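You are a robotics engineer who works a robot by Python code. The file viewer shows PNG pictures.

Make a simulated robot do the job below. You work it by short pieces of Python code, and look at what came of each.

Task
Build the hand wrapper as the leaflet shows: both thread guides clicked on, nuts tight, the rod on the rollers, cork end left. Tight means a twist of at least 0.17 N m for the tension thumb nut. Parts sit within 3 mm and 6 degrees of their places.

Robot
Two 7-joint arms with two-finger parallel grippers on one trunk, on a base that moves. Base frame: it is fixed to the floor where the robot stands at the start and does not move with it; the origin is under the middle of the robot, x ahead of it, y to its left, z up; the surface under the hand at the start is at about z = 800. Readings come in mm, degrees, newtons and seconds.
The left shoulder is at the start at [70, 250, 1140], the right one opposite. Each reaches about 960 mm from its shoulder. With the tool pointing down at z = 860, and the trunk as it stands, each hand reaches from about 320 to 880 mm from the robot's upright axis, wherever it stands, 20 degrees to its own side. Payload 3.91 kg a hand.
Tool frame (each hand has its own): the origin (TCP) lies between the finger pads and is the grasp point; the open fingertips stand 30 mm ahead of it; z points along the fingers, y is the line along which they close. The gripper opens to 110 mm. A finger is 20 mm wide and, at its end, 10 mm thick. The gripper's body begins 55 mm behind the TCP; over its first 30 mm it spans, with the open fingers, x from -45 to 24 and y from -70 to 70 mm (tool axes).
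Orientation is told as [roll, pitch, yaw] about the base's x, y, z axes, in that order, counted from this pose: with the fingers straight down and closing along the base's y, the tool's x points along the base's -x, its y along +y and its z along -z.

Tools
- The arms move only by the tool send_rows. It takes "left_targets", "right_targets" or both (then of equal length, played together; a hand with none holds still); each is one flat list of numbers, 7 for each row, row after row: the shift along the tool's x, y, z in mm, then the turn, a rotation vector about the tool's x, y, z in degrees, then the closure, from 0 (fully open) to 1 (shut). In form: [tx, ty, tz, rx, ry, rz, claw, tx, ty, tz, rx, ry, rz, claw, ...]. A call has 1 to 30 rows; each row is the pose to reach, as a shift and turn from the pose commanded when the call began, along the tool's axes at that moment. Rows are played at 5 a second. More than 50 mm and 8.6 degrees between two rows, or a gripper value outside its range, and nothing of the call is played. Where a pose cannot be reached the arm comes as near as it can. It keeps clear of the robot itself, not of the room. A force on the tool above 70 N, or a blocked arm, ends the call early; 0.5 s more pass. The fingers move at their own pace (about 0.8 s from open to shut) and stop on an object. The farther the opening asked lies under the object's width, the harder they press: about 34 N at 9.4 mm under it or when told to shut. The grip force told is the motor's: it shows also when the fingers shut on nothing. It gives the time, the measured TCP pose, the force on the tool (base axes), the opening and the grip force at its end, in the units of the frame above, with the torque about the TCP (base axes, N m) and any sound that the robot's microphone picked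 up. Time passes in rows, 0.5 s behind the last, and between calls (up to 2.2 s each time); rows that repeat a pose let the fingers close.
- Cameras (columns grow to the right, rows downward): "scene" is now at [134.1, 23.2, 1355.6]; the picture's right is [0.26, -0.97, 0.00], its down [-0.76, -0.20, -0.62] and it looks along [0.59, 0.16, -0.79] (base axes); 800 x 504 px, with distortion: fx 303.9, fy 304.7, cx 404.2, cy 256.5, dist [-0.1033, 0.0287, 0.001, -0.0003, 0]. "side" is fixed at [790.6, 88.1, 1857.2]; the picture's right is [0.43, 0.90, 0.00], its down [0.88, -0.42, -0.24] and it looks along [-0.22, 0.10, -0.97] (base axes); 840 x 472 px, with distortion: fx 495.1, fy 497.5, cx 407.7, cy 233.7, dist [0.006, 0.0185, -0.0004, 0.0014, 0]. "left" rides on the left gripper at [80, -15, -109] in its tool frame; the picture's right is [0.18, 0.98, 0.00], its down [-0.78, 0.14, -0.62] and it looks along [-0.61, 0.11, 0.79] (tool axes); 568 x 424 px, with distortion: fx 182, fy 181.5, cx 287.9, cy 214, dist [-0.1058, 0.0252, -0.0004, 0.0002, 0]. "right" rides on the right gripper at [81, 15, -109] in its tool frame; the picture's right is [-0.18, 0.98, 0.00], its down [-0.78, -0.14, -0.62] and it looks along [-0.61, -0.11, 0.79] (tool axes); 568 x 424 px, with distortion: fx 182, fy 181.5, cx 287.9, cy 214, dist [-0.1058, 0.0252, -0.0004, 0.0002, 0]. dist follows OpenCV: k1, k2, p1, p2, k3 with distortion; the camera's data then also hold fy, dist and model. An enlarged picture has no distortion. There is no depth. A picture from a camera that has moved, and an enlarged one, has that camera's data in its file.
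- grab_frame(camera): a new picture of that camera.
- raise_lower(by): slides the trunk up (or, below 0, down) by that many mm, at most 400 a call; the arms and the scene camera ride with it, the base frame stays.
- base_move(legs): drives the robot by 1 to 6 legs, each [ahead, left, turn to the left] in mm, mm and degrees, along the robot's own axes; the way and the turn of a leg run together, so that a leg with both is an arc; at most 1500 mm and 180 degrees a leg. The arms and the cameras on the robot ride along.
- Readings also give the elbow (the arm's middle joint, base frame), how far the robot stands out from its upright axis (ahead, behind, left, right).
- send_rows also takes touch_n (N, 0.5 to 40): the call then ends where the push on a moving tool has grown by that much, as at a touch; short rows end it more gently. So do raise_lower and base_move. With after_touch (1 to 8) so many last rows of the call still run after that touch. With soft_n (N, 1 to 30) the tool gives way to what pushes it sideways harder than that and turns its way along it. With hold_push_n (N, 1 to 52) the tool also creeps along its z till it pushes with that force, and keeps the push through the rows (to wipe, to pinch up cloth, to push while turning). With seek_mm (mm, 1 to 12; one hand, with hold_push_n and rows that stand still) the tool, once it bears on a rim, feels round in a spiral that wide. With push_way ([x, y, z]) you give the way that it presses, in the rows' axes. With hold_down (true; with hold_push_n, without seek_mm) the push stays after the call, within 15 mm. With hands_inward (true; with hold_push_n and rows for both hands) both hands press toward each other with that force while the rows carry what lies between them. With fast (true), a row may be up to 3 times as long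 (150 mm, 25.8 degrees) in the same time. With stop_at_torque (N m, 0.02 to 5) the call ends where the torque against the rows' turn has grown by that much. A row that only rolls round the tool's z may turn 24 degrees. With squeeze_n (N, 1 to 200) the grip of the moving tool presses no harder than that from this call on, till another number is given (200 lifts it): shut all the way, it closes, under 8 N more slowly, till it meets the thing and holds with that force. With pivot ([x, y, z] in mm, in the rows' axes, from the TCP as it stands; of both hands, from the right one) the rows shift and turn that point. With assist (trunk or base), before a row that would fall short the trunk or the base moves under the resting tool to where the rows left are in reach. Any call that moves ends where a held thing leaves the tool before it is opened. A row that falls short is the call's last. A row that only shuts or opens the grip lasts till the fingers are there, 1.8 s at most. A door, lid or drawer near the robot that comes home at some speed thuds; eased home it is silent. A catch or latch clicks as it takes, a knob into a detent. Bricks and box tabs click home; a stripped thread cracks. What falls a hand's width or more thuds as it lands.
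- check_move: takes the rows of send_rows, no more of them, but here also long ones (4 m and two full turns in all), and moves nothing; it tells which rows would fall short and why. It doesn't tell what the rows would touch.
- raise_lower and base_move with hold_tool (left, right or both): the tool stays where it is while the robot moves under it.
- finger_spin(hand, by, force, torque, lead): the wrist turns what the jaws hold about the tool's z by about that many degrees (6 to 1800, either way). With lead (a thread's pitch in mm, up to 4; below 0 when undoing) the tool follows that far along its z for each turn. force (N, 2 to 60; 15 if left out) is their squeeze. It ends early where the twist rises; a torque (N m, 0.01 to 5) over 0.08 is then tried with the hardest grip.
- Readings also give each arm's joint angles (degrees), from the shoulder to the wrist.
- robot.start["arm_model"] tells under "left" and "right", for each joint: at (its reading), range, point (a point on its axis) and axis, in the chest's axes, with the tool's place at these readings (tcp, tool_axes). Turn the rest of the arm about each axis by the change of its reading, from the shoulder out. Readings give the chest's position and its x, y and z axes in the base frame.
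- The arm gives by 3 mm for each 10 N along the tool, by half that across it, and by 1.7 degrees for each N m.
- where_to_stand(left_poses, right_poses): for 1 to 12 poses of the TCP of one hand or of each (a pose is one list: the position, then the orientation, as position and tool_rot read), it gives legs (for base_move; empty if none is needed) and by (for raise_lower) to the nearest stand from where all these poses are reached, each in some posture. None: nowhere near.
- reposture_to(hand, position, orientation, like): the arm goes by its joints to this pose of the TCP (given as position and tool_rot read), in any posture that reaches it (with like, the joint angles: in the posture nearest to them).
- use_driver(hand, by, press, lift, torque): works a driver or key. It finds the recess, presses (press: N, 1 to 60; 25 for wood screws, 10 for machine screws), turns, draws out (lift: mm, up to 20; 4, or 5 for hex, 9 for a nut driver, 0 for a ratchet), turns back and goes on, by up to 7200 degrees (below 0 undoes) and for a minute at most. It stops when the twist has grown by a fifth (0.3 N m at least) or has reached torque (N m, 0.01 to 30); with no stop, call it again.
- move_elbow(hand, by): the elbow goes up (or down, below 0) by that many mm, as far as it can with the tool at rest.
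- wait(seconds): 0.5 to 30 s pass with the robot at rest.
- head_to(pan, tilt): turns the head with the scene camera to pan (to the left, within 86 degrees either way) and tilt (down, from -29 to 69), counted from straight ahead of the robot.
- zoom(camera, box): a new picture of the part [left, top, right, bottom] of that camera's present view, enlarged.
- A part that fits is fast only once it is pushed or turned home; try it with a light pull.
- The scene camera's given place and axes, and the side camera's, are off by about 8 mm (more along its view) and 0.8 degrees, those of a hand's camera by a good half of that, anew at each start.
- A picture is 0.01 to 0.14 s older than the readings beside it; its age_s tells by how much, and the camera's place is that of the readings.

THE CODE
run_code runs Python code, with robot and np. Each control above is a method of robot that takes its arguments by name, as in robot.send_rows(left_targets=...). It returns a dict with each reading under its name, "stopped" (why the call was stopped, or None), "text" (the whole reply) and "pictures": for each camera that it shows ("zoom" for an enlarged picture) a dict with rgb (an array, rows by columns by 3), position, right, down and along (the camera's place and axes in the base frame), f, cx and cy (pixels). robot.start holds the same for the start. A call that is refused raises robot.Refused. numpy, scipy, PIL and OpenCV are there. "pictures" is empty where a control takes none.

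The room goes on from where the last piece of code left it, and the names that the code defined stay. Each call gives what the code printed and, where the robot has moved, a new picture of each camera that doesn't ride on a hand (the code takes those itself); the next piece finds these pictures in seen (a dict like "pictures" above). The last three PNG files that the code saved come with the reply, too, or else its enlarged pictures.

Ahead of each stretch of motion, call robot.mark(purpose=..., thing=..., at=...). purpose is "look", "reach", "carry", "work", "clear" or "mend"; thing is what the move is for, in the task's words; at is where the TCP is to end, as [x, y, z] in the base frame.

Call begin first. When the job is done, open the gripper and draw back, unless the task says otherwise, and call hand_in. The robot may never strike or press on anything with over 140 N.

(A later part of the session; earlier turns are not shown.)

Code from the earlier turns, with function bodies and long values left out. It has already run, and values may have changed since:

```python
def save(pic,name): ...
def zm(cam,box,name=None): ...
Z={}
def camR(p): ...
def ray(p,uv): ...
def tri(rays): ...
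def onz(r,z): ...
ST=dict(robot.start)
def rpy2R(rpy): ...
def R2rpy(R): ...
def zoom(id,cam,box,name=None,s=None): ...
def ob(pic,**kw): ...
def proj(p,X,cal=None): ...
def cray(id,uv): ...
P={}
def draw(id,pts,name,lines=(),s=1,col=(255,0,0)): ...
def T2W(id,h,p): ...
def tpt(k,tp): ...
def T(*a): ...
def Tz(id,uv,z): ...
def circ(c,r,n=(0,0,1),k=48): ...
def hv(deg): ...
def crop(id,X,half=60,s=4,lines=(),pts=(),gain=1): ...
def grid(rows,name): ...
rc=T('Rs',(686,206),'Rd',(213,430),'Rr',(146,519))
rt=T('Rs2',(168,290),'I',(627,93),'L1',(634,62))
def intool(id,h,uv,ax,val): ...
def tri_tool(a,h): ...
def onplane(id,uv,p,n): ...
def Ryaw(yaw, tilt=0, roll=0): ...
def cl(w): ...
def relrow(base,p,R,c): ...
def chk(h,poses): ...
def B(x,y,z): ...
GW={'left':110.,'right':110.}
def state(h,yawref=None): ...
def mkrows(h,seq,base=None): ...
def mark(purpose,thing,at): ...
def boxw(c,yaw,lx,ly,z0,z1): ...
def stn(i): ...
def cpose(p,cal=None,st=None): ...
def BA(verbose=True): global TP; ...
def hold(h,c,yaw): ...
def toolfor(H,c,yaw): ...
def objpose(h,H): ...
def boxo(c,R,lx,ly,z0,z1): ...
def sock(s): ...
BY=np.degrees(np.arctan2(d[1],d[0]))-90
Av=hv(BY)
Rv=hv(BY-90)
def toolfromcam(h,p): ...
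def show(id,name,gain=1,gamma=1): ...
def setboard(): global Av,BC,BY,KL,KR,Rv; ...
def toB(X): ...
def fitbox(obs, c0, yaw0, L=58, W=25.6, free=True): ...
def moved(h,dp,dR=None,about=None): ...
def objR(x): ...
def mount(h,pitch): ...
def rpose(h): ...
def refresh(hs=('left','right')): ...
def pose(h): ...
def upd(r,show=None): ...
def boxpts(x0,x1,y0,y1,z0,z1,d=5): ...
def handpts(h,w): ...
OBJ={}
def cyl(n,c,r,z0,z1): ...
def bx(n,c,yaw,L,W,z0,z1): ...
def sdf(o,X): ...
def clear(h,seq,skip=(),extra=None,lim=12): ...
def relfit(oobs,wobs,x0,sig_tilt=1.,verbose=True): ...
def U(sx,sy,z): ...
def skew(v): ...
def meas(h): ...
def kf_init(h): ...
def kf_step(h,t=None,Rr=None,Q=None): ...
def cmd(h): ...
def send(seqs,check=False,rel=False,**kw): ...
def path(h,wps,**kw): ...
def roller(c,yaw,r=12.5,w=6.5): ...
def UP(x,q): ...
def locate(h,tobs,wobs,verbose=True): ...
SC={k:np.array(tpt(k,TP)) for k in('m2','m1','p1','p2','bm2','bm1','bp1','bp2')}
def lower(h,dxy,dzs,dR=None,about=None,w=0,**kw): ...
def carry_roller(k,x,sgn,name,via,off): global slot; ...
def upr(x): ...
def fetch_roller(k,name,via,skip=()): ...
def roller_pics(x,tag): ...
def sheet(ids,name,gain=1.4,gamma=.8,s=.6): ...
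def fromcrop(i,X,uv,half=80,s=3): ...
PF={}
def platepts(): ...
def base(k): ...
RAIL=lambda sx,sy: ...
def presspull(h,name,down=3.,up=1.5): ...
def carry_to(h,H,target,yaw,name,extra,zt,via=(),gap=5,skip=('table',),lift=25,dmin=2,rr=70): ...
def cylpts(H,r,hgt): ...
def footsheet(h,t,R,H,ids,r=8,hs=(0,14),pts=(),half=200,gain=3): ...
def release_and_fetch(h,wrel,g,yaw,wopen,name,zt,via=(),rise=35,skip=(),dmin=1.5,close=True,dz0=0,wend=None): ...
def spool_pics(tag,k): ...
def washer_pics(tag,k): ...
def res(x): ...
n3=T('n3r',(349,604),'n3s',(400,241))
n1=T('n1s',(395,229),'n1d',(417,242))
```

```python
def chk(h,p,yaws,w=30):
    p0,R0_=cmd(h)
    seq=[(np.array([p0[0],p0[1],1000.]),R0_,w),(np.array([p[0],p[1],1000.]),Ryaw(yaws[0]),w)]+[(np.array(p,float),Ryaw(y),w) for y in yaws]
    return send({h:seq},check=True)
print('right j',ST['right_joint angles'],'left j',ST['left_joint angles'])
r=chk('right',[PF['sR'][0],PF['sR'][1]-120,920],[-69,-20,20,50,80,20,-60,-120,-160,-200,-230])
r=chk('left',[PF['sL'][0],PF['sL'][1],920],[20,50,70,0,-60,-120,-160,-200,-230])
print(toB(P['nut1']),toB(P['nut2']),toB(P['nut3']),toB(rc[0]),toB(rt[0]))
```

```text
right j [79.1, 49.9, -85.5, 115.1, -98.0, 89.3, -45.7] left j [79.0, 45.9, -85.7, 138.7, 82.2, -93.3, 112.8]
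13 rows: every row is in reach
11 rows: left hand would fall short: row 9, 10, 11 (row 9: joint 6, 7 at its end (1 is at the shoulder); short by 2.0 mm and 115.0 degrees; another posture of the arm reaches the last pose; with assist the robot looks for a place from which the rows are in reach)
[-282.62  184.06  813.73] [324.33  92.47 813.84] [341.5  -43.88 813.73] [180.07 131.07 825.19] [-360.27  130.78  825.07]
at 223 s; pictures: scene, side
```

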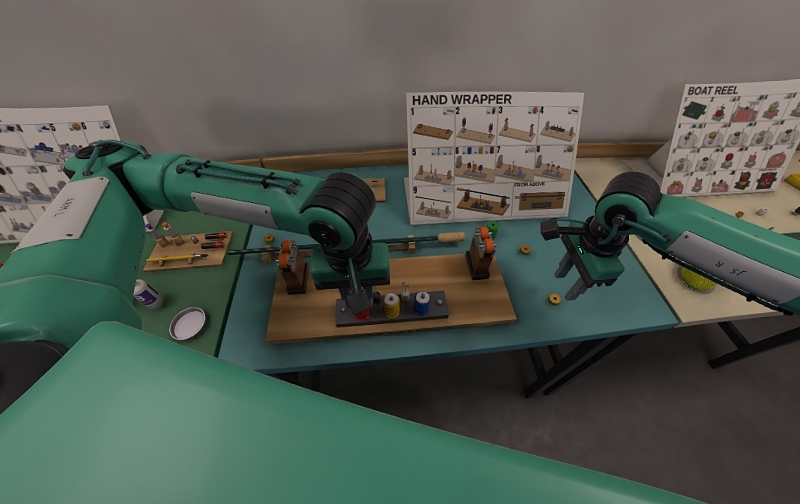

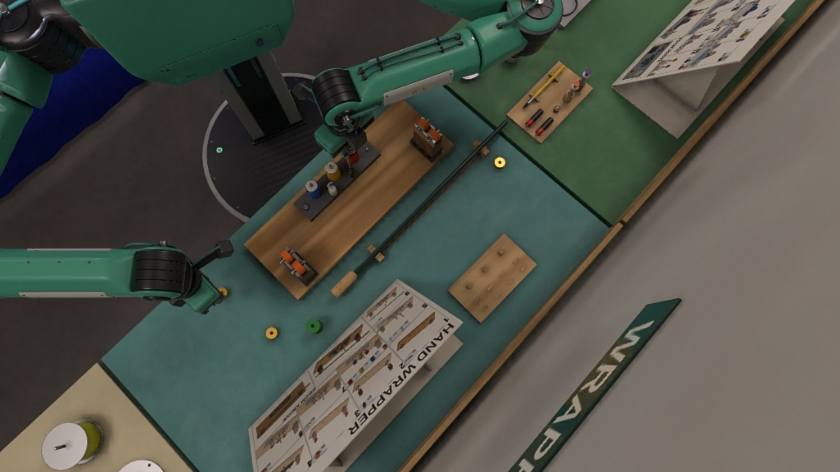

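```python
P['nut1']=np.array([508.2,448.3,813.8]); P['nut3']=np.array([515.3,-216.0,813.8])
NZ=832.3
gL=np.array([*P['nut1'][:2],NZ]); gR=np.array([*P['nut3'][:2],NZ])
h='left'; p0,R=cmd(h); GW[h]=30
sL=[(p0,R,30)]+path(h,[dict(p=p0+[0,0,70],R=R,w=30,v=22),dict(p=[p0[0],p0[1],1000],r=35),dict(p=[gL[0],gL[1],990],R=Ryaw(BY),w=42,r=45),dict(p=gL+[0,0,22],v=34),dict(p=gL,v=16,w=38)],start=(p0,R))
dl=clear('left',sL,skip=('nut1','redP'),lim=25)
sR=path('right',[dict(p=gR+[0,0,22],R=Ryaw(-69.3),v=24),dict(p=gR,v=14,w=38)])
dr=clear('right',sR,skip=('nut3',),lim=25)
pr,Rr=cmd('right'); sR=[(pr,Rr,GW['right'])]*(len(sL)-len(sR))+sR
r=send({'left':sL,'right':sR},check=True)
if min(dl,dr)>1 and 'every row' in r['text']:
    mark('reach','brass thumb nuts',gR); send({'left':sL,'right':sR})
    for h,i,k in(('left','n1a','nut1'),('right','n3a','nut3')):
        zoom(i,h,[235,150,335,230]); draw(i,[P[k]],'z1.png' if h=='left' else 'z2.png',[circ(P[k],12)])
    zoom('chk','scene',[345,275,440,335],'z3.png')
```

```text
20 rows; near: {'table': (1.7, 19), 'st0': (11.8, 0), 'gbs': (15.2, 0), 'gbr': (10.2, 0), 'gbf': (18.6, 0), 'yellowP': (16.3, 0)}
6 rows; near: {'table': (1.7, 5)}
20 rows: every row is in reach
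left cam-p [509.63 448.8  834.13] [-0.19  0.01 20.67] read [507.5, 448.8, 833.0] [-0.2, 0.2, 20.5] F [-1.0, 0.0, 0.8] T [0.01, 0.01, -0.01] w 38.6 gf 0.1 j [70.0, 74.6, -83.3, 107.1, 81.2, -79.2, 53.6]
right cam-p [ 515.71 -215.96  832.08] [ -0.2    0.06 -69.38] read [517.3, -214.5, 832.0] [-0.2, 0.1, -69.4] F [0.6, -0.7, 0.1] T [0.0, 0.01, 0.02] w 38.5 gf 0.0 j [74.1, 49.1, -88.0, 112.9, -103.5, 84.8, -46.4]
  t 228.1 stopped None {}
  kf left innov [0.52 0.5  1.03] [-0.24  0.01 -0.1 ] cmd [508.31 448.36 832.81] [-0.  -0.  20.7]
  kf right innov [ 1.12  0.87 -0.29] [ 0.    0.2  -0.12] cmd [ 515.45 -215.88  832.2 ] [ -0.01   0.01 -69.29]
at 228 s; pictures: scene, side, z1.png, z2.png, z3.png
```

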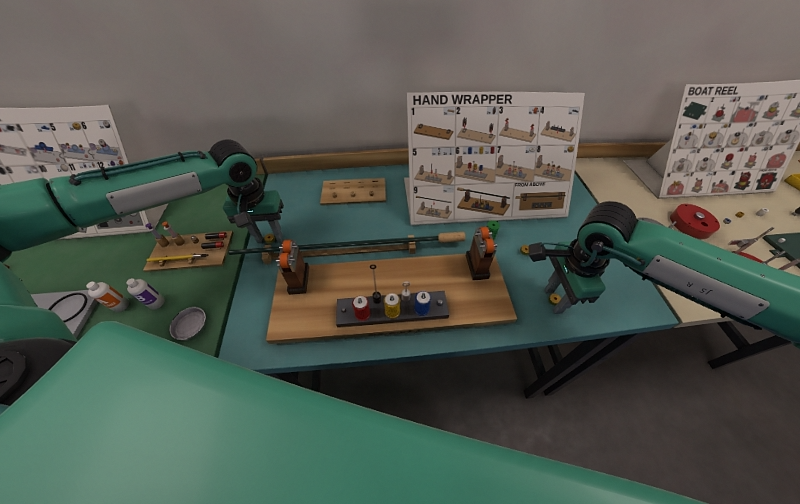

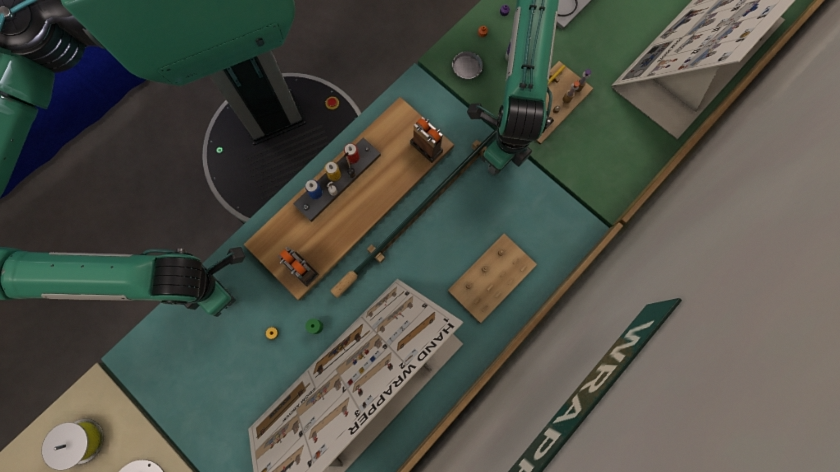

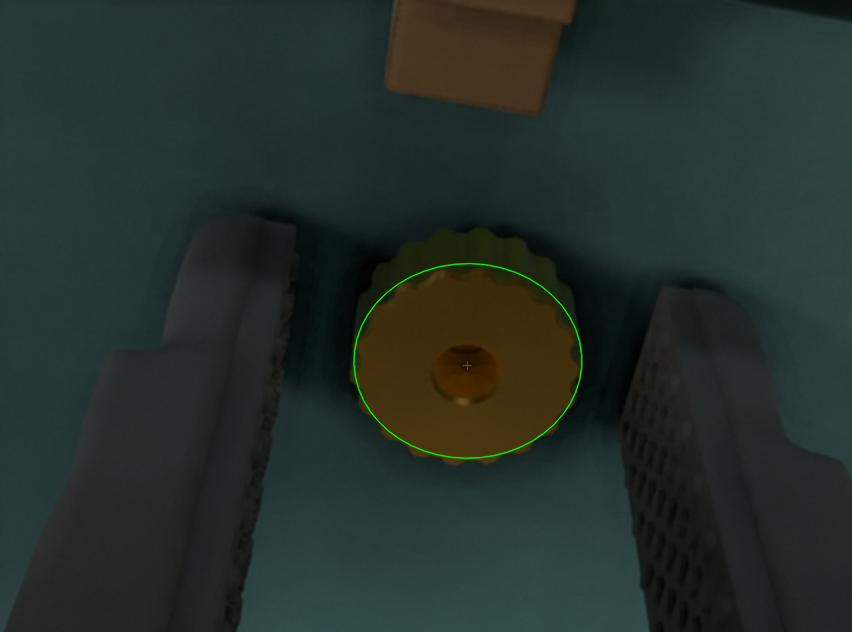

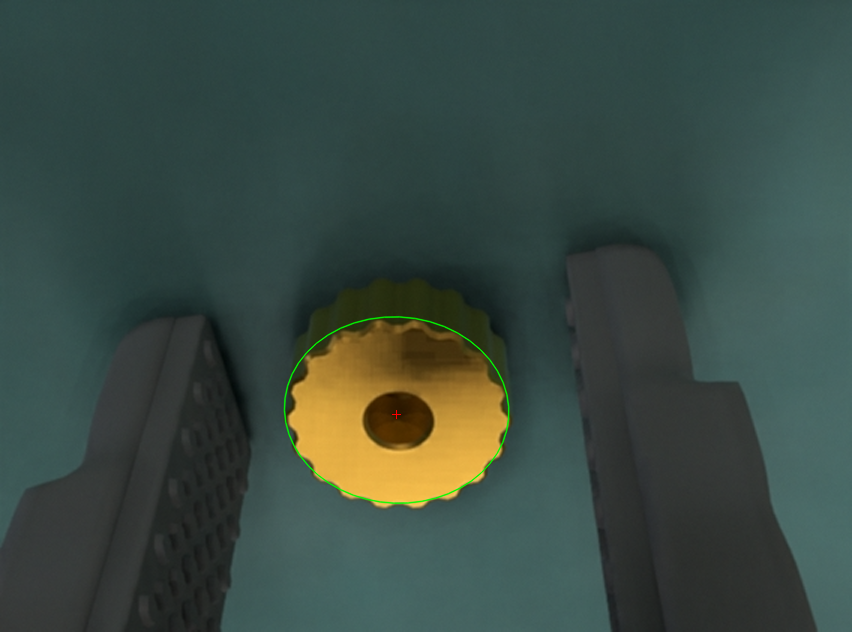

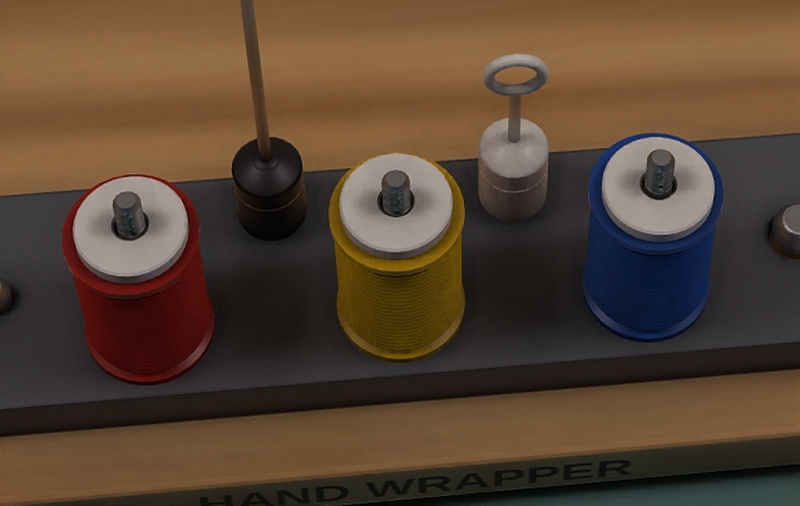

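```python
for z in(17.5,18.5,19.5,20.5): print(z,intool('n1a','left',(465,374),2,z),intool('n3a','right',(398,420),2,z))
zoom('n3as','scene',[522,250,618,320]); zoom('n3ad','side',[185,262,265,320])
zoom('n1as','scene',[215,190,305,255]);
def scr(i,h,name,extra=()):
    t,R=pose(h); draw(i,[t+R@SC[k] for k in SC]+list(extra),name)
    print(i,{k:np.round(proj(Z[i],t+R@SC[k])).astype(int).tolist() for k in SC})
scr('n3as','right','z1.png',[P['nut3']]); scr('n3ad','right','z2.png',[P['nut3']]); scr('n1as','left','z3.png',[P['nut1']])
```

```text
17.5 [ 2.16 -0.27 17.5 ] [-0.17 -0.18 17.5 ]
18.5 [ 1.54 -0.15 18.5 ] [-0.84 -0.34 18.5 ]
19.5 [ 0.91 -0.03 19.5 ] [-1.5 -0.5 19.5]
20.5 [ 0.29  0.09 20.5 ] [-2.17 -0.67 20.5 ]
n3as {'m2': [404, 342], 'm1': [368, 272], 'p1': [288, 115], 'p2': [257, 56], 'bm2': [579, 327], 'bm1': [540, 258], 'bp1': [450, 103], 'bp2': [416, 44]}
n3ad {'m2': [213, 10], 'm1': [270, 70], 'p1': [409, 216], 'p2': [467, 277], 'bm2': [64, 149], 'bm1': [121, 209], 'bp1': [260, 358], 'bp2': [318, 420]}
n1as {'m2': [527, 217], 'm1': [453, 221], 'p1': [270, 233], 'p2': [194, 238], 'bm2': [554, 107], 'bm1': [482, 111], 'bp1': [308, 122], 'bp2': [235, 126]}
at 228 s; pictures: z1.png, z2.png, z3.png
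```

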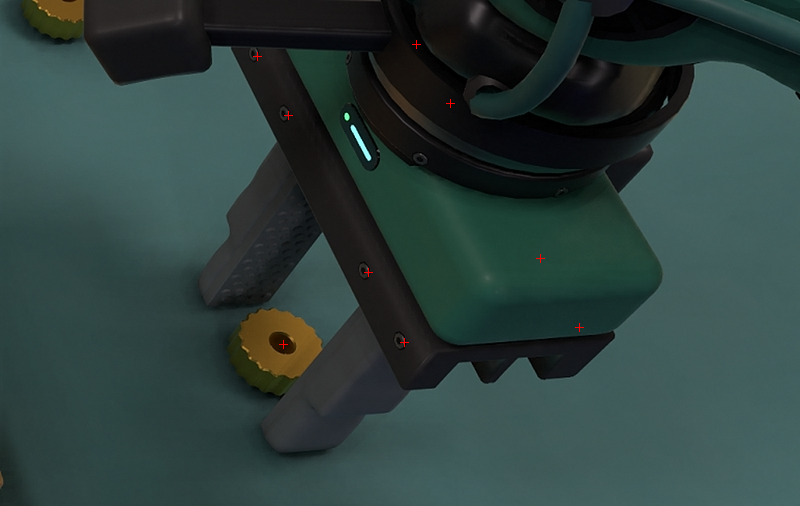

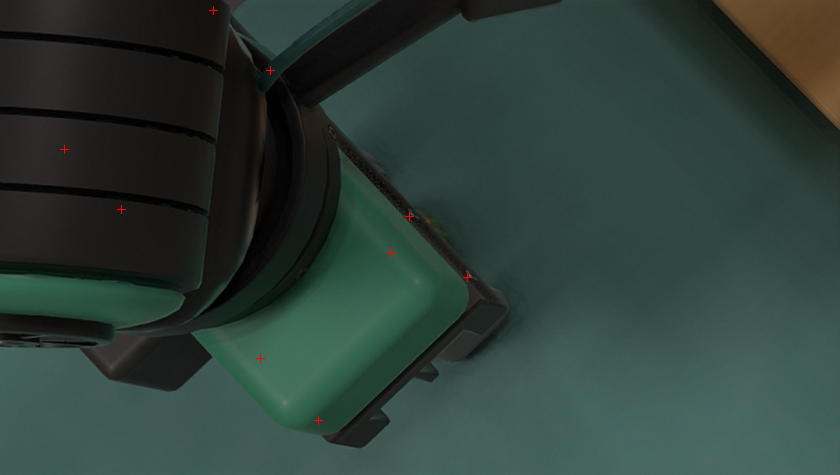

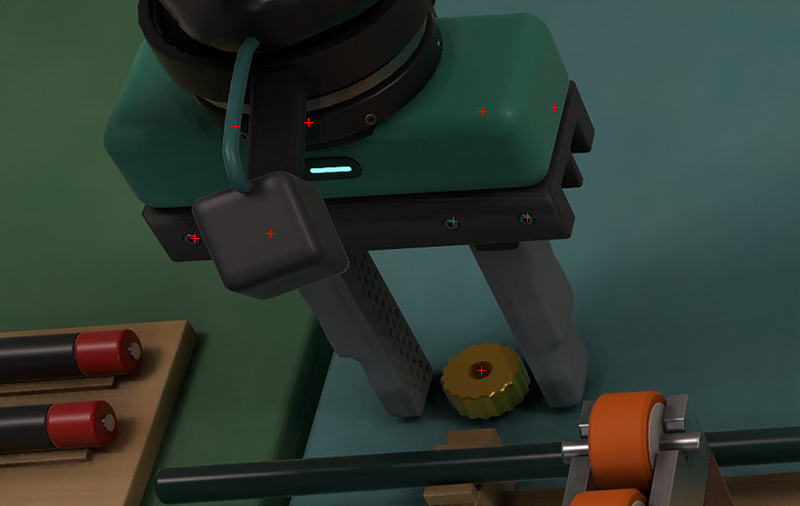

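```python
tR,RR_=locate('right',[('n3as',SC['m2'],(400,341)),('n3as',SC['m1'],(364,270)),('n3as',SC['p1'],(284,113)),('n3as',SC['p2'],(253,54)),('n3ad',SC['p1'],(411,213)),('n3ad',SC['p2'],(469,275))],[('n3as',P['nut3'],(283,342)),('n3a',P['nut3'],(398,420))])
print('nut3 in tool',(P['nut3']-tR)@RR_)
tL,RL_=locate('left',[('n1as',SC['m2'],(526,219)),('n1as',SC['m1'],(452,223)),('n1as',SC['p2'],(191,239))],[('n1as',P['nut1'],(481,368)),('n1a',P['nut1'],(465,374))])
print('nut1 in tool',(P['nut1']-tL)@RL_)
```

```text
true tool [340.44 -43.6  832.32] delta [-0.3   0.89  0.25 -0.01  0.01 -0.01] sd [0.16 0.32 0.49] res [-0. -0.  0.  0.  0.  0.  0.  0.  0.  0.  0. -0. -0.  1. -0. -0.]
nut3 in tool [-0.84 -0.36 18.52]
true tool [-282.65  184.6   834.17] delta [-1.06 -0.35  0.04  0.    0.01 -0.01] sd [0.44 0.32 0.75] res [-0. -0. -0.  0.  1.  0. -0.  1. -0. -0.]
nut1 in tool [ 0.39  0.05 20.37]
at 228 s; pictures: none, as the robot has not moved
```

```python
p,R=cmd('right'); p=p+R@np.array([-.8,-.2,0]); send({'right':[(p,R,38),(p,R,0),(p,R,0),(p,R,0)]},squeeze_n=200)
zoom('n3b','right',[255,175,315,220],'z1.png'); show('n3b','z1.png',1.5,.8)
t,R=pose('right'); c=t+R@np.array([0,0,18.5]); print(proj(Z['n3b'],c))
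```

```text
right cam-p [ 517.43 -215.98  832.56] [ -0.23  -0.   -69.36] read [516.4, -216.9, 830.3] [-0.3, 0.1, -69.4] F [0.1, 0.3, 0.8] T [-0.03, -0.01, 0.01] w 22.7 gf 34.2 j [74.1, 49.1, -88.0, 112.8, -103.4, 84.9, -46.5]
  t 229.2 stopped None {'left_mean force': [-0.04, -0.05, -0.11], 'right_mean force': [-0.04, 0.21, 0.08]}
  kf right innov [ 1.35  0.22 -1.01] [-0.    0.27 -0.1 ] cmd [ 515.72 -216.66  831.96] [ -0.02   0.02 -69.29]
[376.97 380.02]
at 229 s; pictures: scene, side, z1.png
```

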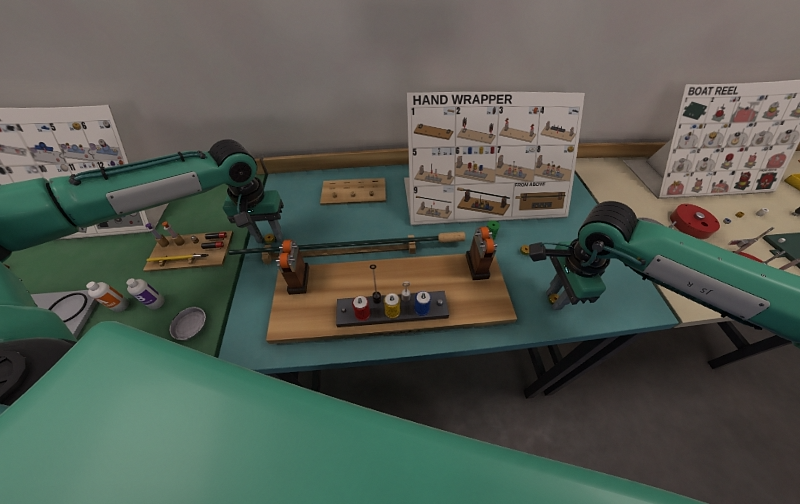

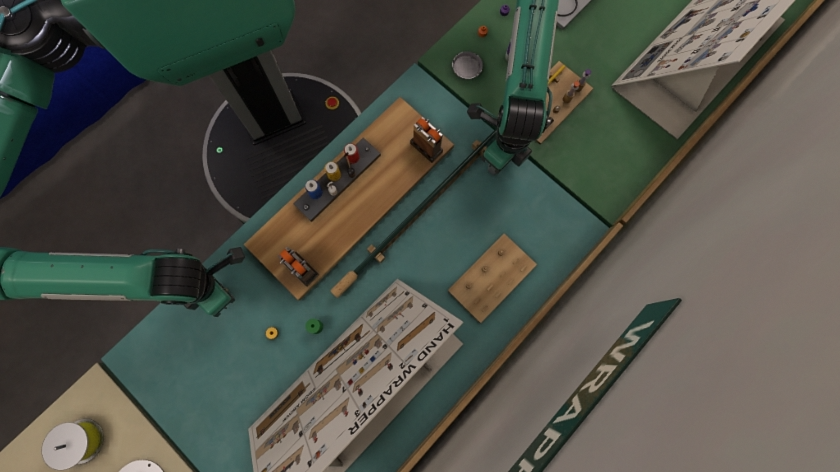

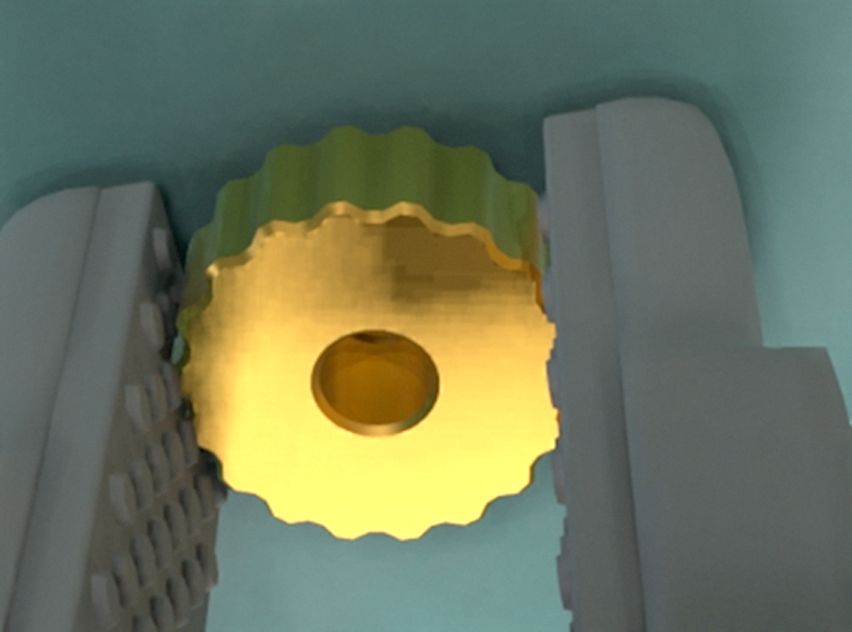

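```python
HN=np.array([-.15,0,31.7])
del OBJ['nut3']
for k,c in(('blueP','sR'),('yellowP','sM'),('redP','sL')): OBJ[k]=('c',PF[c][:2].copy(),14.5,838,884.4) if isinstance(OBJ[k],tuple) else ['c',PF[c][:2].copy(),14.5,838,884.4]
ok=carry_to('right',HN,PF['sR'],BY,'brass thumb nut',cylpts(HN,12,13),985,gap=4,skip=('table',),lift=20)
def nut_pics(h,tag,k):
    t,R=pose(h); c=t+R@HN; top=c+[0,0,13.2]
    zoom(tag,h,[200,110,400,250] if h=='left' else [185,110,385,250]); draw(tag,platepts(),'z1.png',[circ(top,12)])
    x={'sR':425,'sM':393,'sL':360}[k]
    zoom(tag+'s','scene',[x-48,252,x+48,322]); draw(tag+'s',platepts(),'z2.png',[circ(top,12)])
    x,y={'sR':(310,184),'sM':(330,165),'sL':(350,147)}[k]
    zoom(tag+'d','side',[x-35,y-42,x+35,y+25]); draw(tag+'d',platepts(),'z3.png',[circ(top,12)])
    for i in(tag+'s',tag+'d'): print(i,{k:np.round(proj(Z[i],t+R@SC[k])).astype(int).tolist() for k in SC})
    for i in(tag,tag+'s',tag+'d'): print(i,{k:np.round(proj(Z[i],PF[k])).astype(int).tolist() for k in PF if 0<proj(Z[i],PF[k])[0]<860 and 0<proj(Z[i],PF[k])[1]<640})
if ok: nut_pics('right','n3c','sR')
```

```text
17 rows; near: {'st2': (5.7, 16), 'gwr': (19.3, 16), 'blueP': (14.1, 16)}
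17 rows: every row is in reach
right cam-p [408.01  48.5  929.66] [-0.03 -0.04 20.63] read [407.6, 49.2, 929.5] [0.0, 0.1, 20.6] F [0.6, -0.7, -0.3] T [0.04, -0.02, -0.02] w 22.7 gf 34.0 j [84.7, 12.6, -87.3, 115.1, -94.2, 93.5, -98.4]
  t 233.0 stopped None {}
  kf right innov [ 1.28  0.81 -0.58] [-0.09  0.06 -0.05] cmd [406.62  48.27 930.12] [-0.01  0.01 20.69]
part at [ 55.93 -50.7  897.96] target [ 55.69 -52.32 894.55]
n3cs {'m2': [661, 118], 'm1': [560, 126], 'p1': [313, 144], 'p2': [211, 152], 'bm2': [615, -55], 'bm1': [521, -49], 'bp1': [289, -33], 'bp2': [192, -26]}
n3cd {'m2': [162, 236], 'm1': [221, 182], 'p1': [362, 53], 'p2': [420, 0], 'bm2': [284, 355], 'bm1': [343, 300], 'bp1': [484, 168], 'bp2': [541, 114]}
n3c {'sM': [669, 327], 'sR': [415, 368], 'gL': [730, 322], 'gR': [532, 355], 'pinR': [305, 331], 'c_fr': [293, 401], 'c_nr': [231, 243], 'ringW': [547, 430]}
n3cs {'sM': [162, 317], 'sR': [392, 298], 'gL': [53, 322], 'gR': [263, 305], 'pinR': [511, 351], 'c_fr': [538, 274], 'c_nr': [579, 450], 'ringB': [26, 103], 'ringW': [266, 227]}
n3cd {'sL': [701, 37], 'sM': [563, 166], 'sR': [422, 298], 'gL': [714, 215], 'gR': [581, 342], 'pinL': [825, 46], 'pinR': [390, 460], 'c_fr': [424, 555], 'c_nr': [299, 439], 'ringB': [676, 90], 'ringW': [561, 301]}
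at 233 s; pictures: scene, side, z1.png, z2.png, z3.png
```

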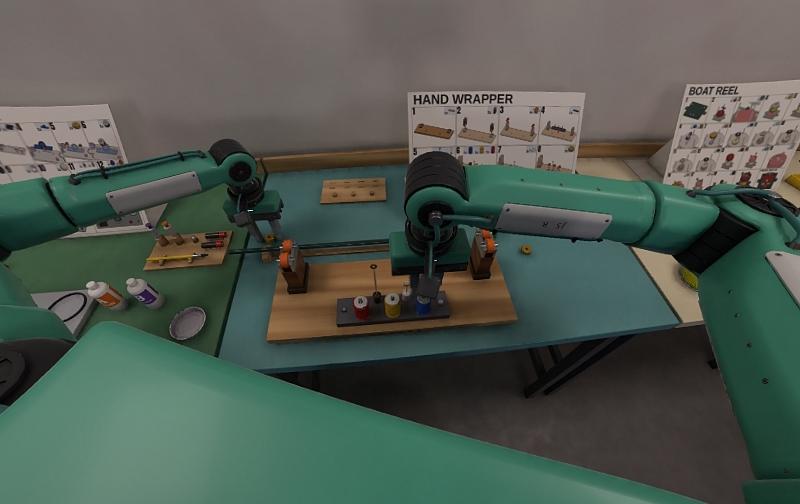

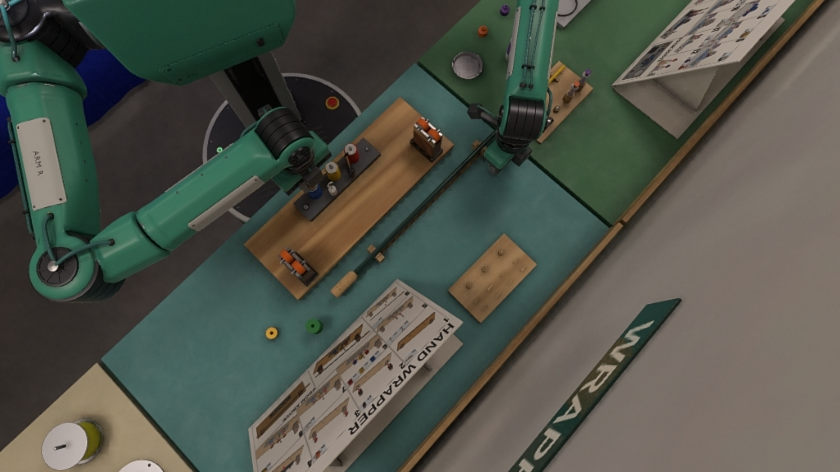

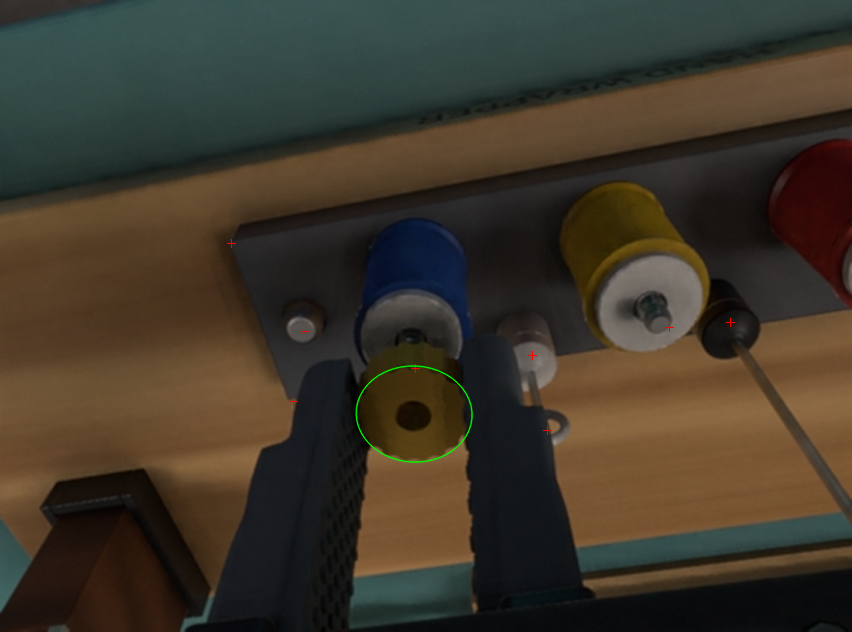

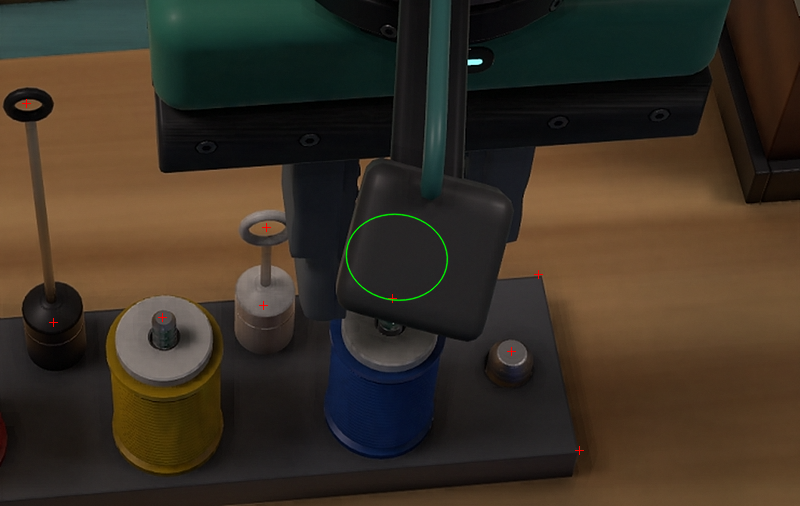

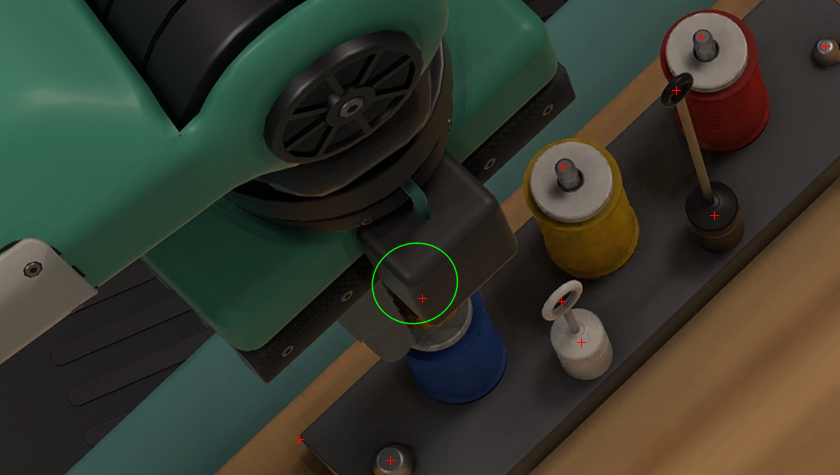

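```python
wob=[('n3c',PF['sM'],(659,324)),('n3c',PF['pinR'],(301,328)),('n3c',PF['c_fr'],(289,399)),('n3c',PF['c_nr'],(233,243)),('n3c',PF['ringW'],(545,427))]
sob=[('n3cs',PF['sM'],(163,318)),('n3cs',PF['pinR'],(512,352)),('n3cs',PF['ringW'],(266,228)),('n3cs',PF['ringB'],(27,104))]
dob=[('n3cd',PF['sM'],(564,167)),('n3cd',PF['sL'],(701,37)),('n3cd',PF['pinR'],(391,461)),('n3cd',PF['ringW'],(562,302)),('n3cd',PF['ringB'],(677,90)),('n3cd',PF['c_nr'],(300,438))]
tob=[('n3cs',SC['m2'],(659,116)),('n3cs',SC['m1'],(558,122)),('n3cs',SC['p1'],(309,140)),('n3cs',SC['p2'],(206,147)),
('n3cd',SC['bm2'],(288,351)),('n3cd',SC['bm1'],(347,296)),('n3cd',SC['bp1'],(490,163)),('n3cd',SC['bp2'],(548,110))]
t,R=locate('right',tob,wob+sob+dob)
print('nut',toB(t+R@HN),'stud',toB(PF['sR']),R2rpy(R))
zoom('n3e','right',[255,155,315,220],'z1.png'); show('n3e','z1.png',2,.8)
```

```text
true tool [ 54.82 -50.74 931.26] delta [-0.26  1.07  1.6  -0.06  0.08 -0.01] sd [0.18 0.14 0.31] res [-1. -1. -1. -0.  0.  0.  0.  0. -0. -0. -0. -0. -1.  0. -1.  0.  2. -0.  1.  1.  1.  0. -3. -1. -2.  0.  0. -0. -0.  0.  1.  0. -0.  0.  0. -0.  1.  0.  0.
 -1.  0. -0.  0.  0. -0.  1.]
nut [ 54.85 -50.62 899.56] stud [ 55.69 -52.32 894.55] [-0.06  0.06 20.62]
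at 233 s; pictures: z1.png
```

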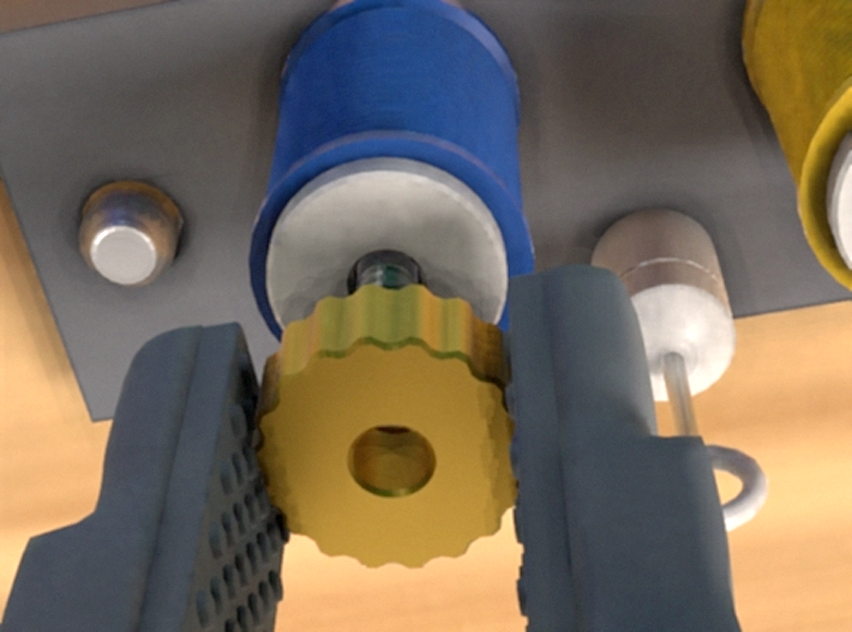

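```python
mark('carry','brass thumb nut',PF['sR']+[0,0,28])
lower('right',.8*Rv-1.7*Av,[1.5,3,4,5,6.5,8,9.5,11,12.5],touch_n=3.5)
nut_pics('right','n3d','sR')
```

```text
right cam-p [405.93  47.32 918.3 ] [-0.04  0.   20.67] read [405.2, 48.0, 917.9] [-0.1, 0.0, 20.6] F [2.3, -0.6, 2.0] T [-0.05, -0.02, -0.03] w 22.7 gf 33.9 j [83.8, 12.8, -88.3, 115.5, -95.5, 92.9, -98.2]
  t 235.0 stopped None {}
  kf right innov [-0.08  0.83 -0.12] [ 0.03  0.   -0.  ] cmd [405.3   47.01 917.6 ] [-0.01  0.01 20.69]
  went down 11.4
n3ds {'m2': [656, 159], 'm1': [557, 167], 'p1': [315, 186], 'p2': [214, 193], 'bm2': [612, -14], 'bm1': [519, -7], 'bp1': [290, 9], 'bp2': [196, 16]}
n3dd {'m2': [166, 247], 'm1': [224, 193], 'p1': [364, 65], 'p2': [421, 13], 'bm2': [287, 364], 'bm1': [345, 309], 'bp1': [484, 179], 'bp2': [541, 126]}
n3d {'sM': [685, 363], 'sR': [418, 405], 'gL': [745, 350], 'gR': [539, 382], 'pinR': [303, 358], 'c_fr': [291, 427], 'c_nr': [226, 267], 'ringW': [555, 466]}
n3ds {'sM': [162, 317], 'sR': [392, 299], 'gL': [53, 322], 'gR': [264, 305], 'pinR': [511, 351], 'c_fr': [538, 275], 'c_nr': [580, 450], 'ringB': [26, 104], 'ringW': [266, 228]}
n3dd {'sL': [701, 37], 'sM': [563, 166], 'sR': [422, 298], 'gL': [714, 215], 'gR': [581, 342], 'pinL': [825, 46], 'pinR': [390, 460], 'c_fr': [424, 555], 'c_nr': [299, 439], 'ringB': [676, 90], 'ringW': [561, 301]}
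at 235 s; pictures: scene, side, z1.png, z2.png, z3.png
```

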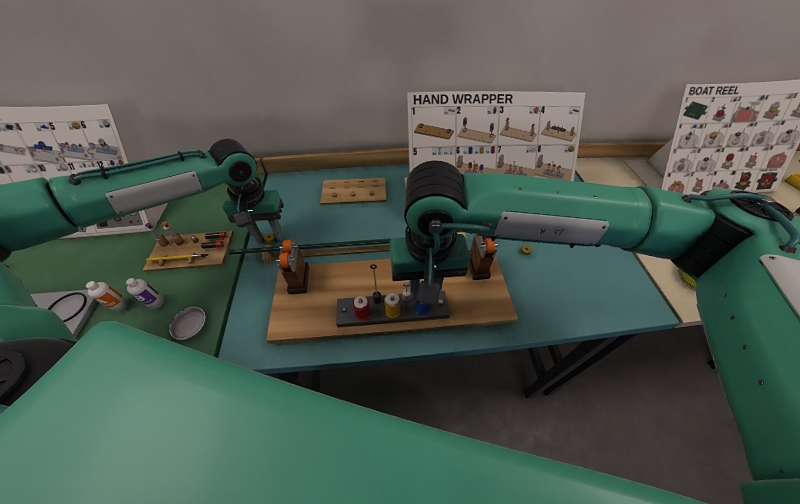

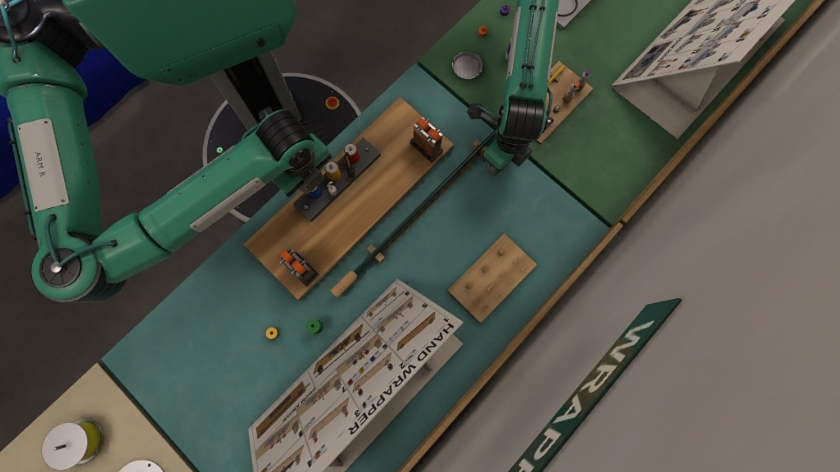

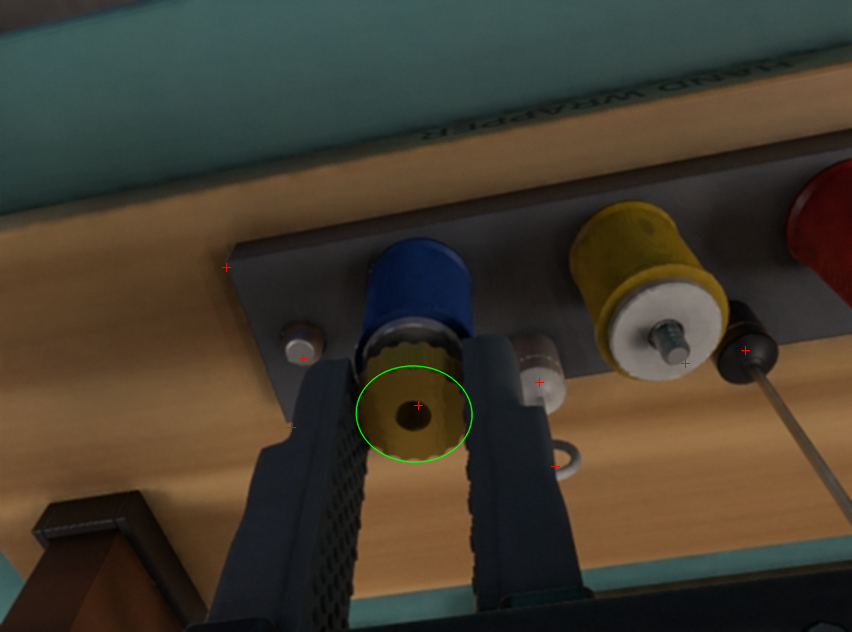

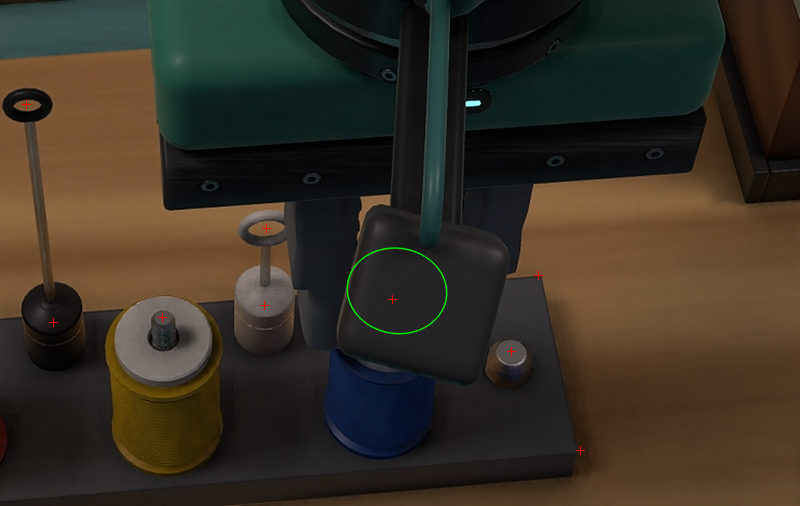

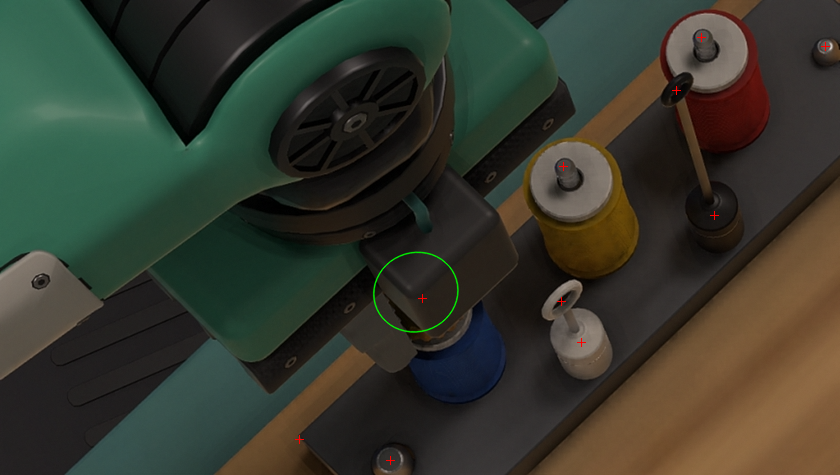

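```python
wob=[('n3d',PF['sM'],(677,355)),('n3d',PF['pinR'],(300,351)),('n3d',PF['c_fr'],(287,422)),('n3d',PF['c_nr'],(228,264))]
sob=[('n3ds',PF['sM'],(163,318)),('n3ds',PF['pinR'],(511,352)),('n3ds',PF['ringW'],(266,228)),('n3ds',PF['ringB'],(27,104))]
dob=[('n3dd',PF['sM'],(564,167)),('n3dd',PF['sL'],(701,37)),('n3dd',PF['pinR'],(391,461)),('n3dd',PF['ringW'],(562,302)),('n3dd',PF['ringB'],(677,90)),('n3dd',PF['c_nr'],(300,438))]
tob=[('n3ds',SC['m2'],(655,153)),('n3ds',SC['m1'],(556,160)),('n3ds',SC['p1'],(311,178)),('n3ds',SC['p2'],(209,186)),
('n3dd',SC['bm2'],(291,363)),('n3dd',SC['bm1'],(349,308)),('n3dd',SC['bp1'],(491,177)),('n3dd',SC['bp2'],(548,124))]
t,R=locate('right',tob,wob+sob+dob)
print('nut',toB(t+R@HN),'stud',toB(PF['sR']),R2rpy(R))
zoom('n3e','right',[255,155,315,220],'z1.png'); show('n3e','z1.png',2,.8)
zoom('n3f','side',[300,176,326,198],'z2.png'); show('n3f','z2.png',2,.8)
```

```text
true tool [ 55.47 -52.4  920.14] delta [ 0.5   1.06  1.84 -0.05  0.05 -0.01] sd [0.19 0.14 0.32] res [-1. -1. -1. -0.  0.  0.  1. -0. -0. -1.  0. -0. -1. -0. -1. -0.  1.  0.  0.  1.  1.  0. -3. -1.  0. -0.  0.  0.  1.  0. -0.  0.  0. -0.  1.  0. -0. -1.  0.
 -0.  0.  0. -0.  1.]
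nut [ 55.51 -52.29 888.44] stud [ 55.69 -52.32 894.55] [-0.07  0.07 20.66]
at 235 s; pictures: z1.png, z2.png
```

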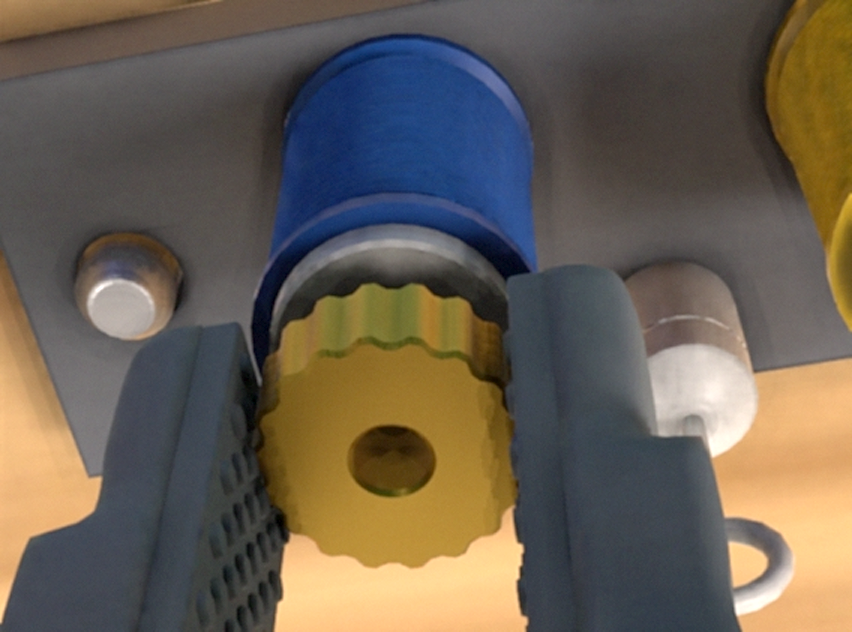

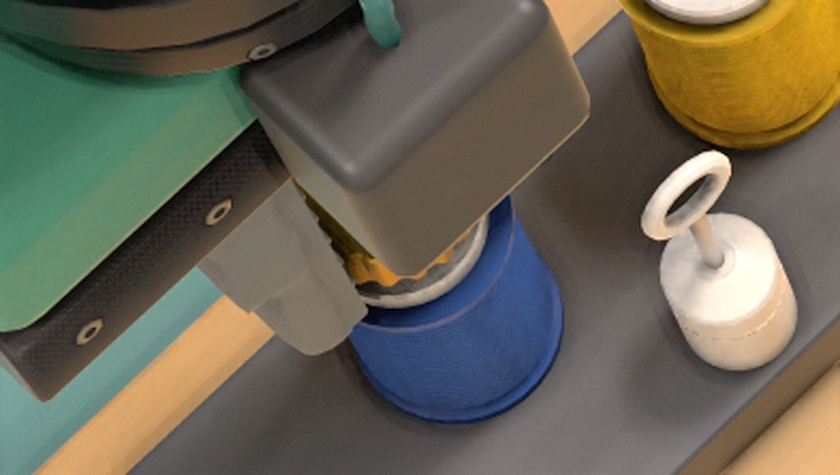

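```python
zoom('g0','scene',[408,282,440,312])
mark('work','brass thumb nut',pose('right')[0]-[0,0,1])
r=robot.finger_spin(hand='right',by=360,force=15,torque=.24,lead=1.25); print(r['text']); upd(r,['right'])
zoom('n3g','right',[255,155,315,220],'z1.png'); show('n3g','z1.png',2,.8)
zoom('n3h','scene',[408,282,440,312],'z2.png'); show('n3h','z2.png',2,.8)
zoom('n3i','side',[300,176,326,198],'z3.png'); show('n3i','z3.png',2,.8)
```

```text
clock: 252.7
left_position: [507.6, 449.1, 833.1]
left_tool_rot: [-0.2, 0.2, 20.5]
left_ft_force: [-1.0, -0.3, -0.1]
left_mean force: [-0.13, 0.06, 0.19]
left_wrist_torque: [-0.02, 0.02, -0.01]
left_grip_width: 38.6
left_grip_force: 0.0
left_joint angles: [70.1, 74.6, -83.3, 107.3, 81.2, -79.4, 53.8]
left_elbow: [190.3, 629.9, 1094.6]
right_position: [406.2, 47.7, 917.5]
right_tool_rot: [0.2, 0.0, -159.4]
right_ft_force: [0.3, 0.9, 0.1]
right_mean force: [0.52, -0.09, -0.17]
right_wrist_torque: [0.02, 0.0, 0.01]
right_grip_width: 36.9
right_grip_force: 0.0
right_joint angles: [77.2, 12.3, -82.4, 115.4, -99.6, 99.8, 80.9]
right_elbow: [456.0, -316.1, 1052.1]
trunk travel left (down, up): [-570.0, 370.0]
robot x, y, heading: [-3.0, -1.0, -0.2]
stands out: [561.0, 290.0, 705.0, 382.0]
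chest position: [3.5, 2.4, 1135.2]
chest axes: [[1.0, 0.0, -0.0035], [0.0, 1.0, -0.0017], [0.0035, 0.0017, 1.0]]
head pan, tilt: [15.0, 51.8]
fingers rolled: 360.0
strokes: 3
right cam-p [405.36  47.34 917.76] [   0.21   -0.08 -159.43] read [406.2, 47.7, 917.5] [0.2, 0.0, -159.4] F [0.3, 0.9, 0.1] T [0.02, 0.0, 0.01] w 36.9 gf 0.0 j [77.2, 12.3, -82.4, 115.4, -99.6, 99.8, 80.9]
  t 252.7 stopped None {'left_mean force': [-0.13, 0.06, 0.19], 'right_mean force': [0.52, -0.09, -0.17], 'fingers rolled': 360.0, 'strokes': 3}
at 253 s; pictures: scene, side, z1.png, z2.png, z3.png
```

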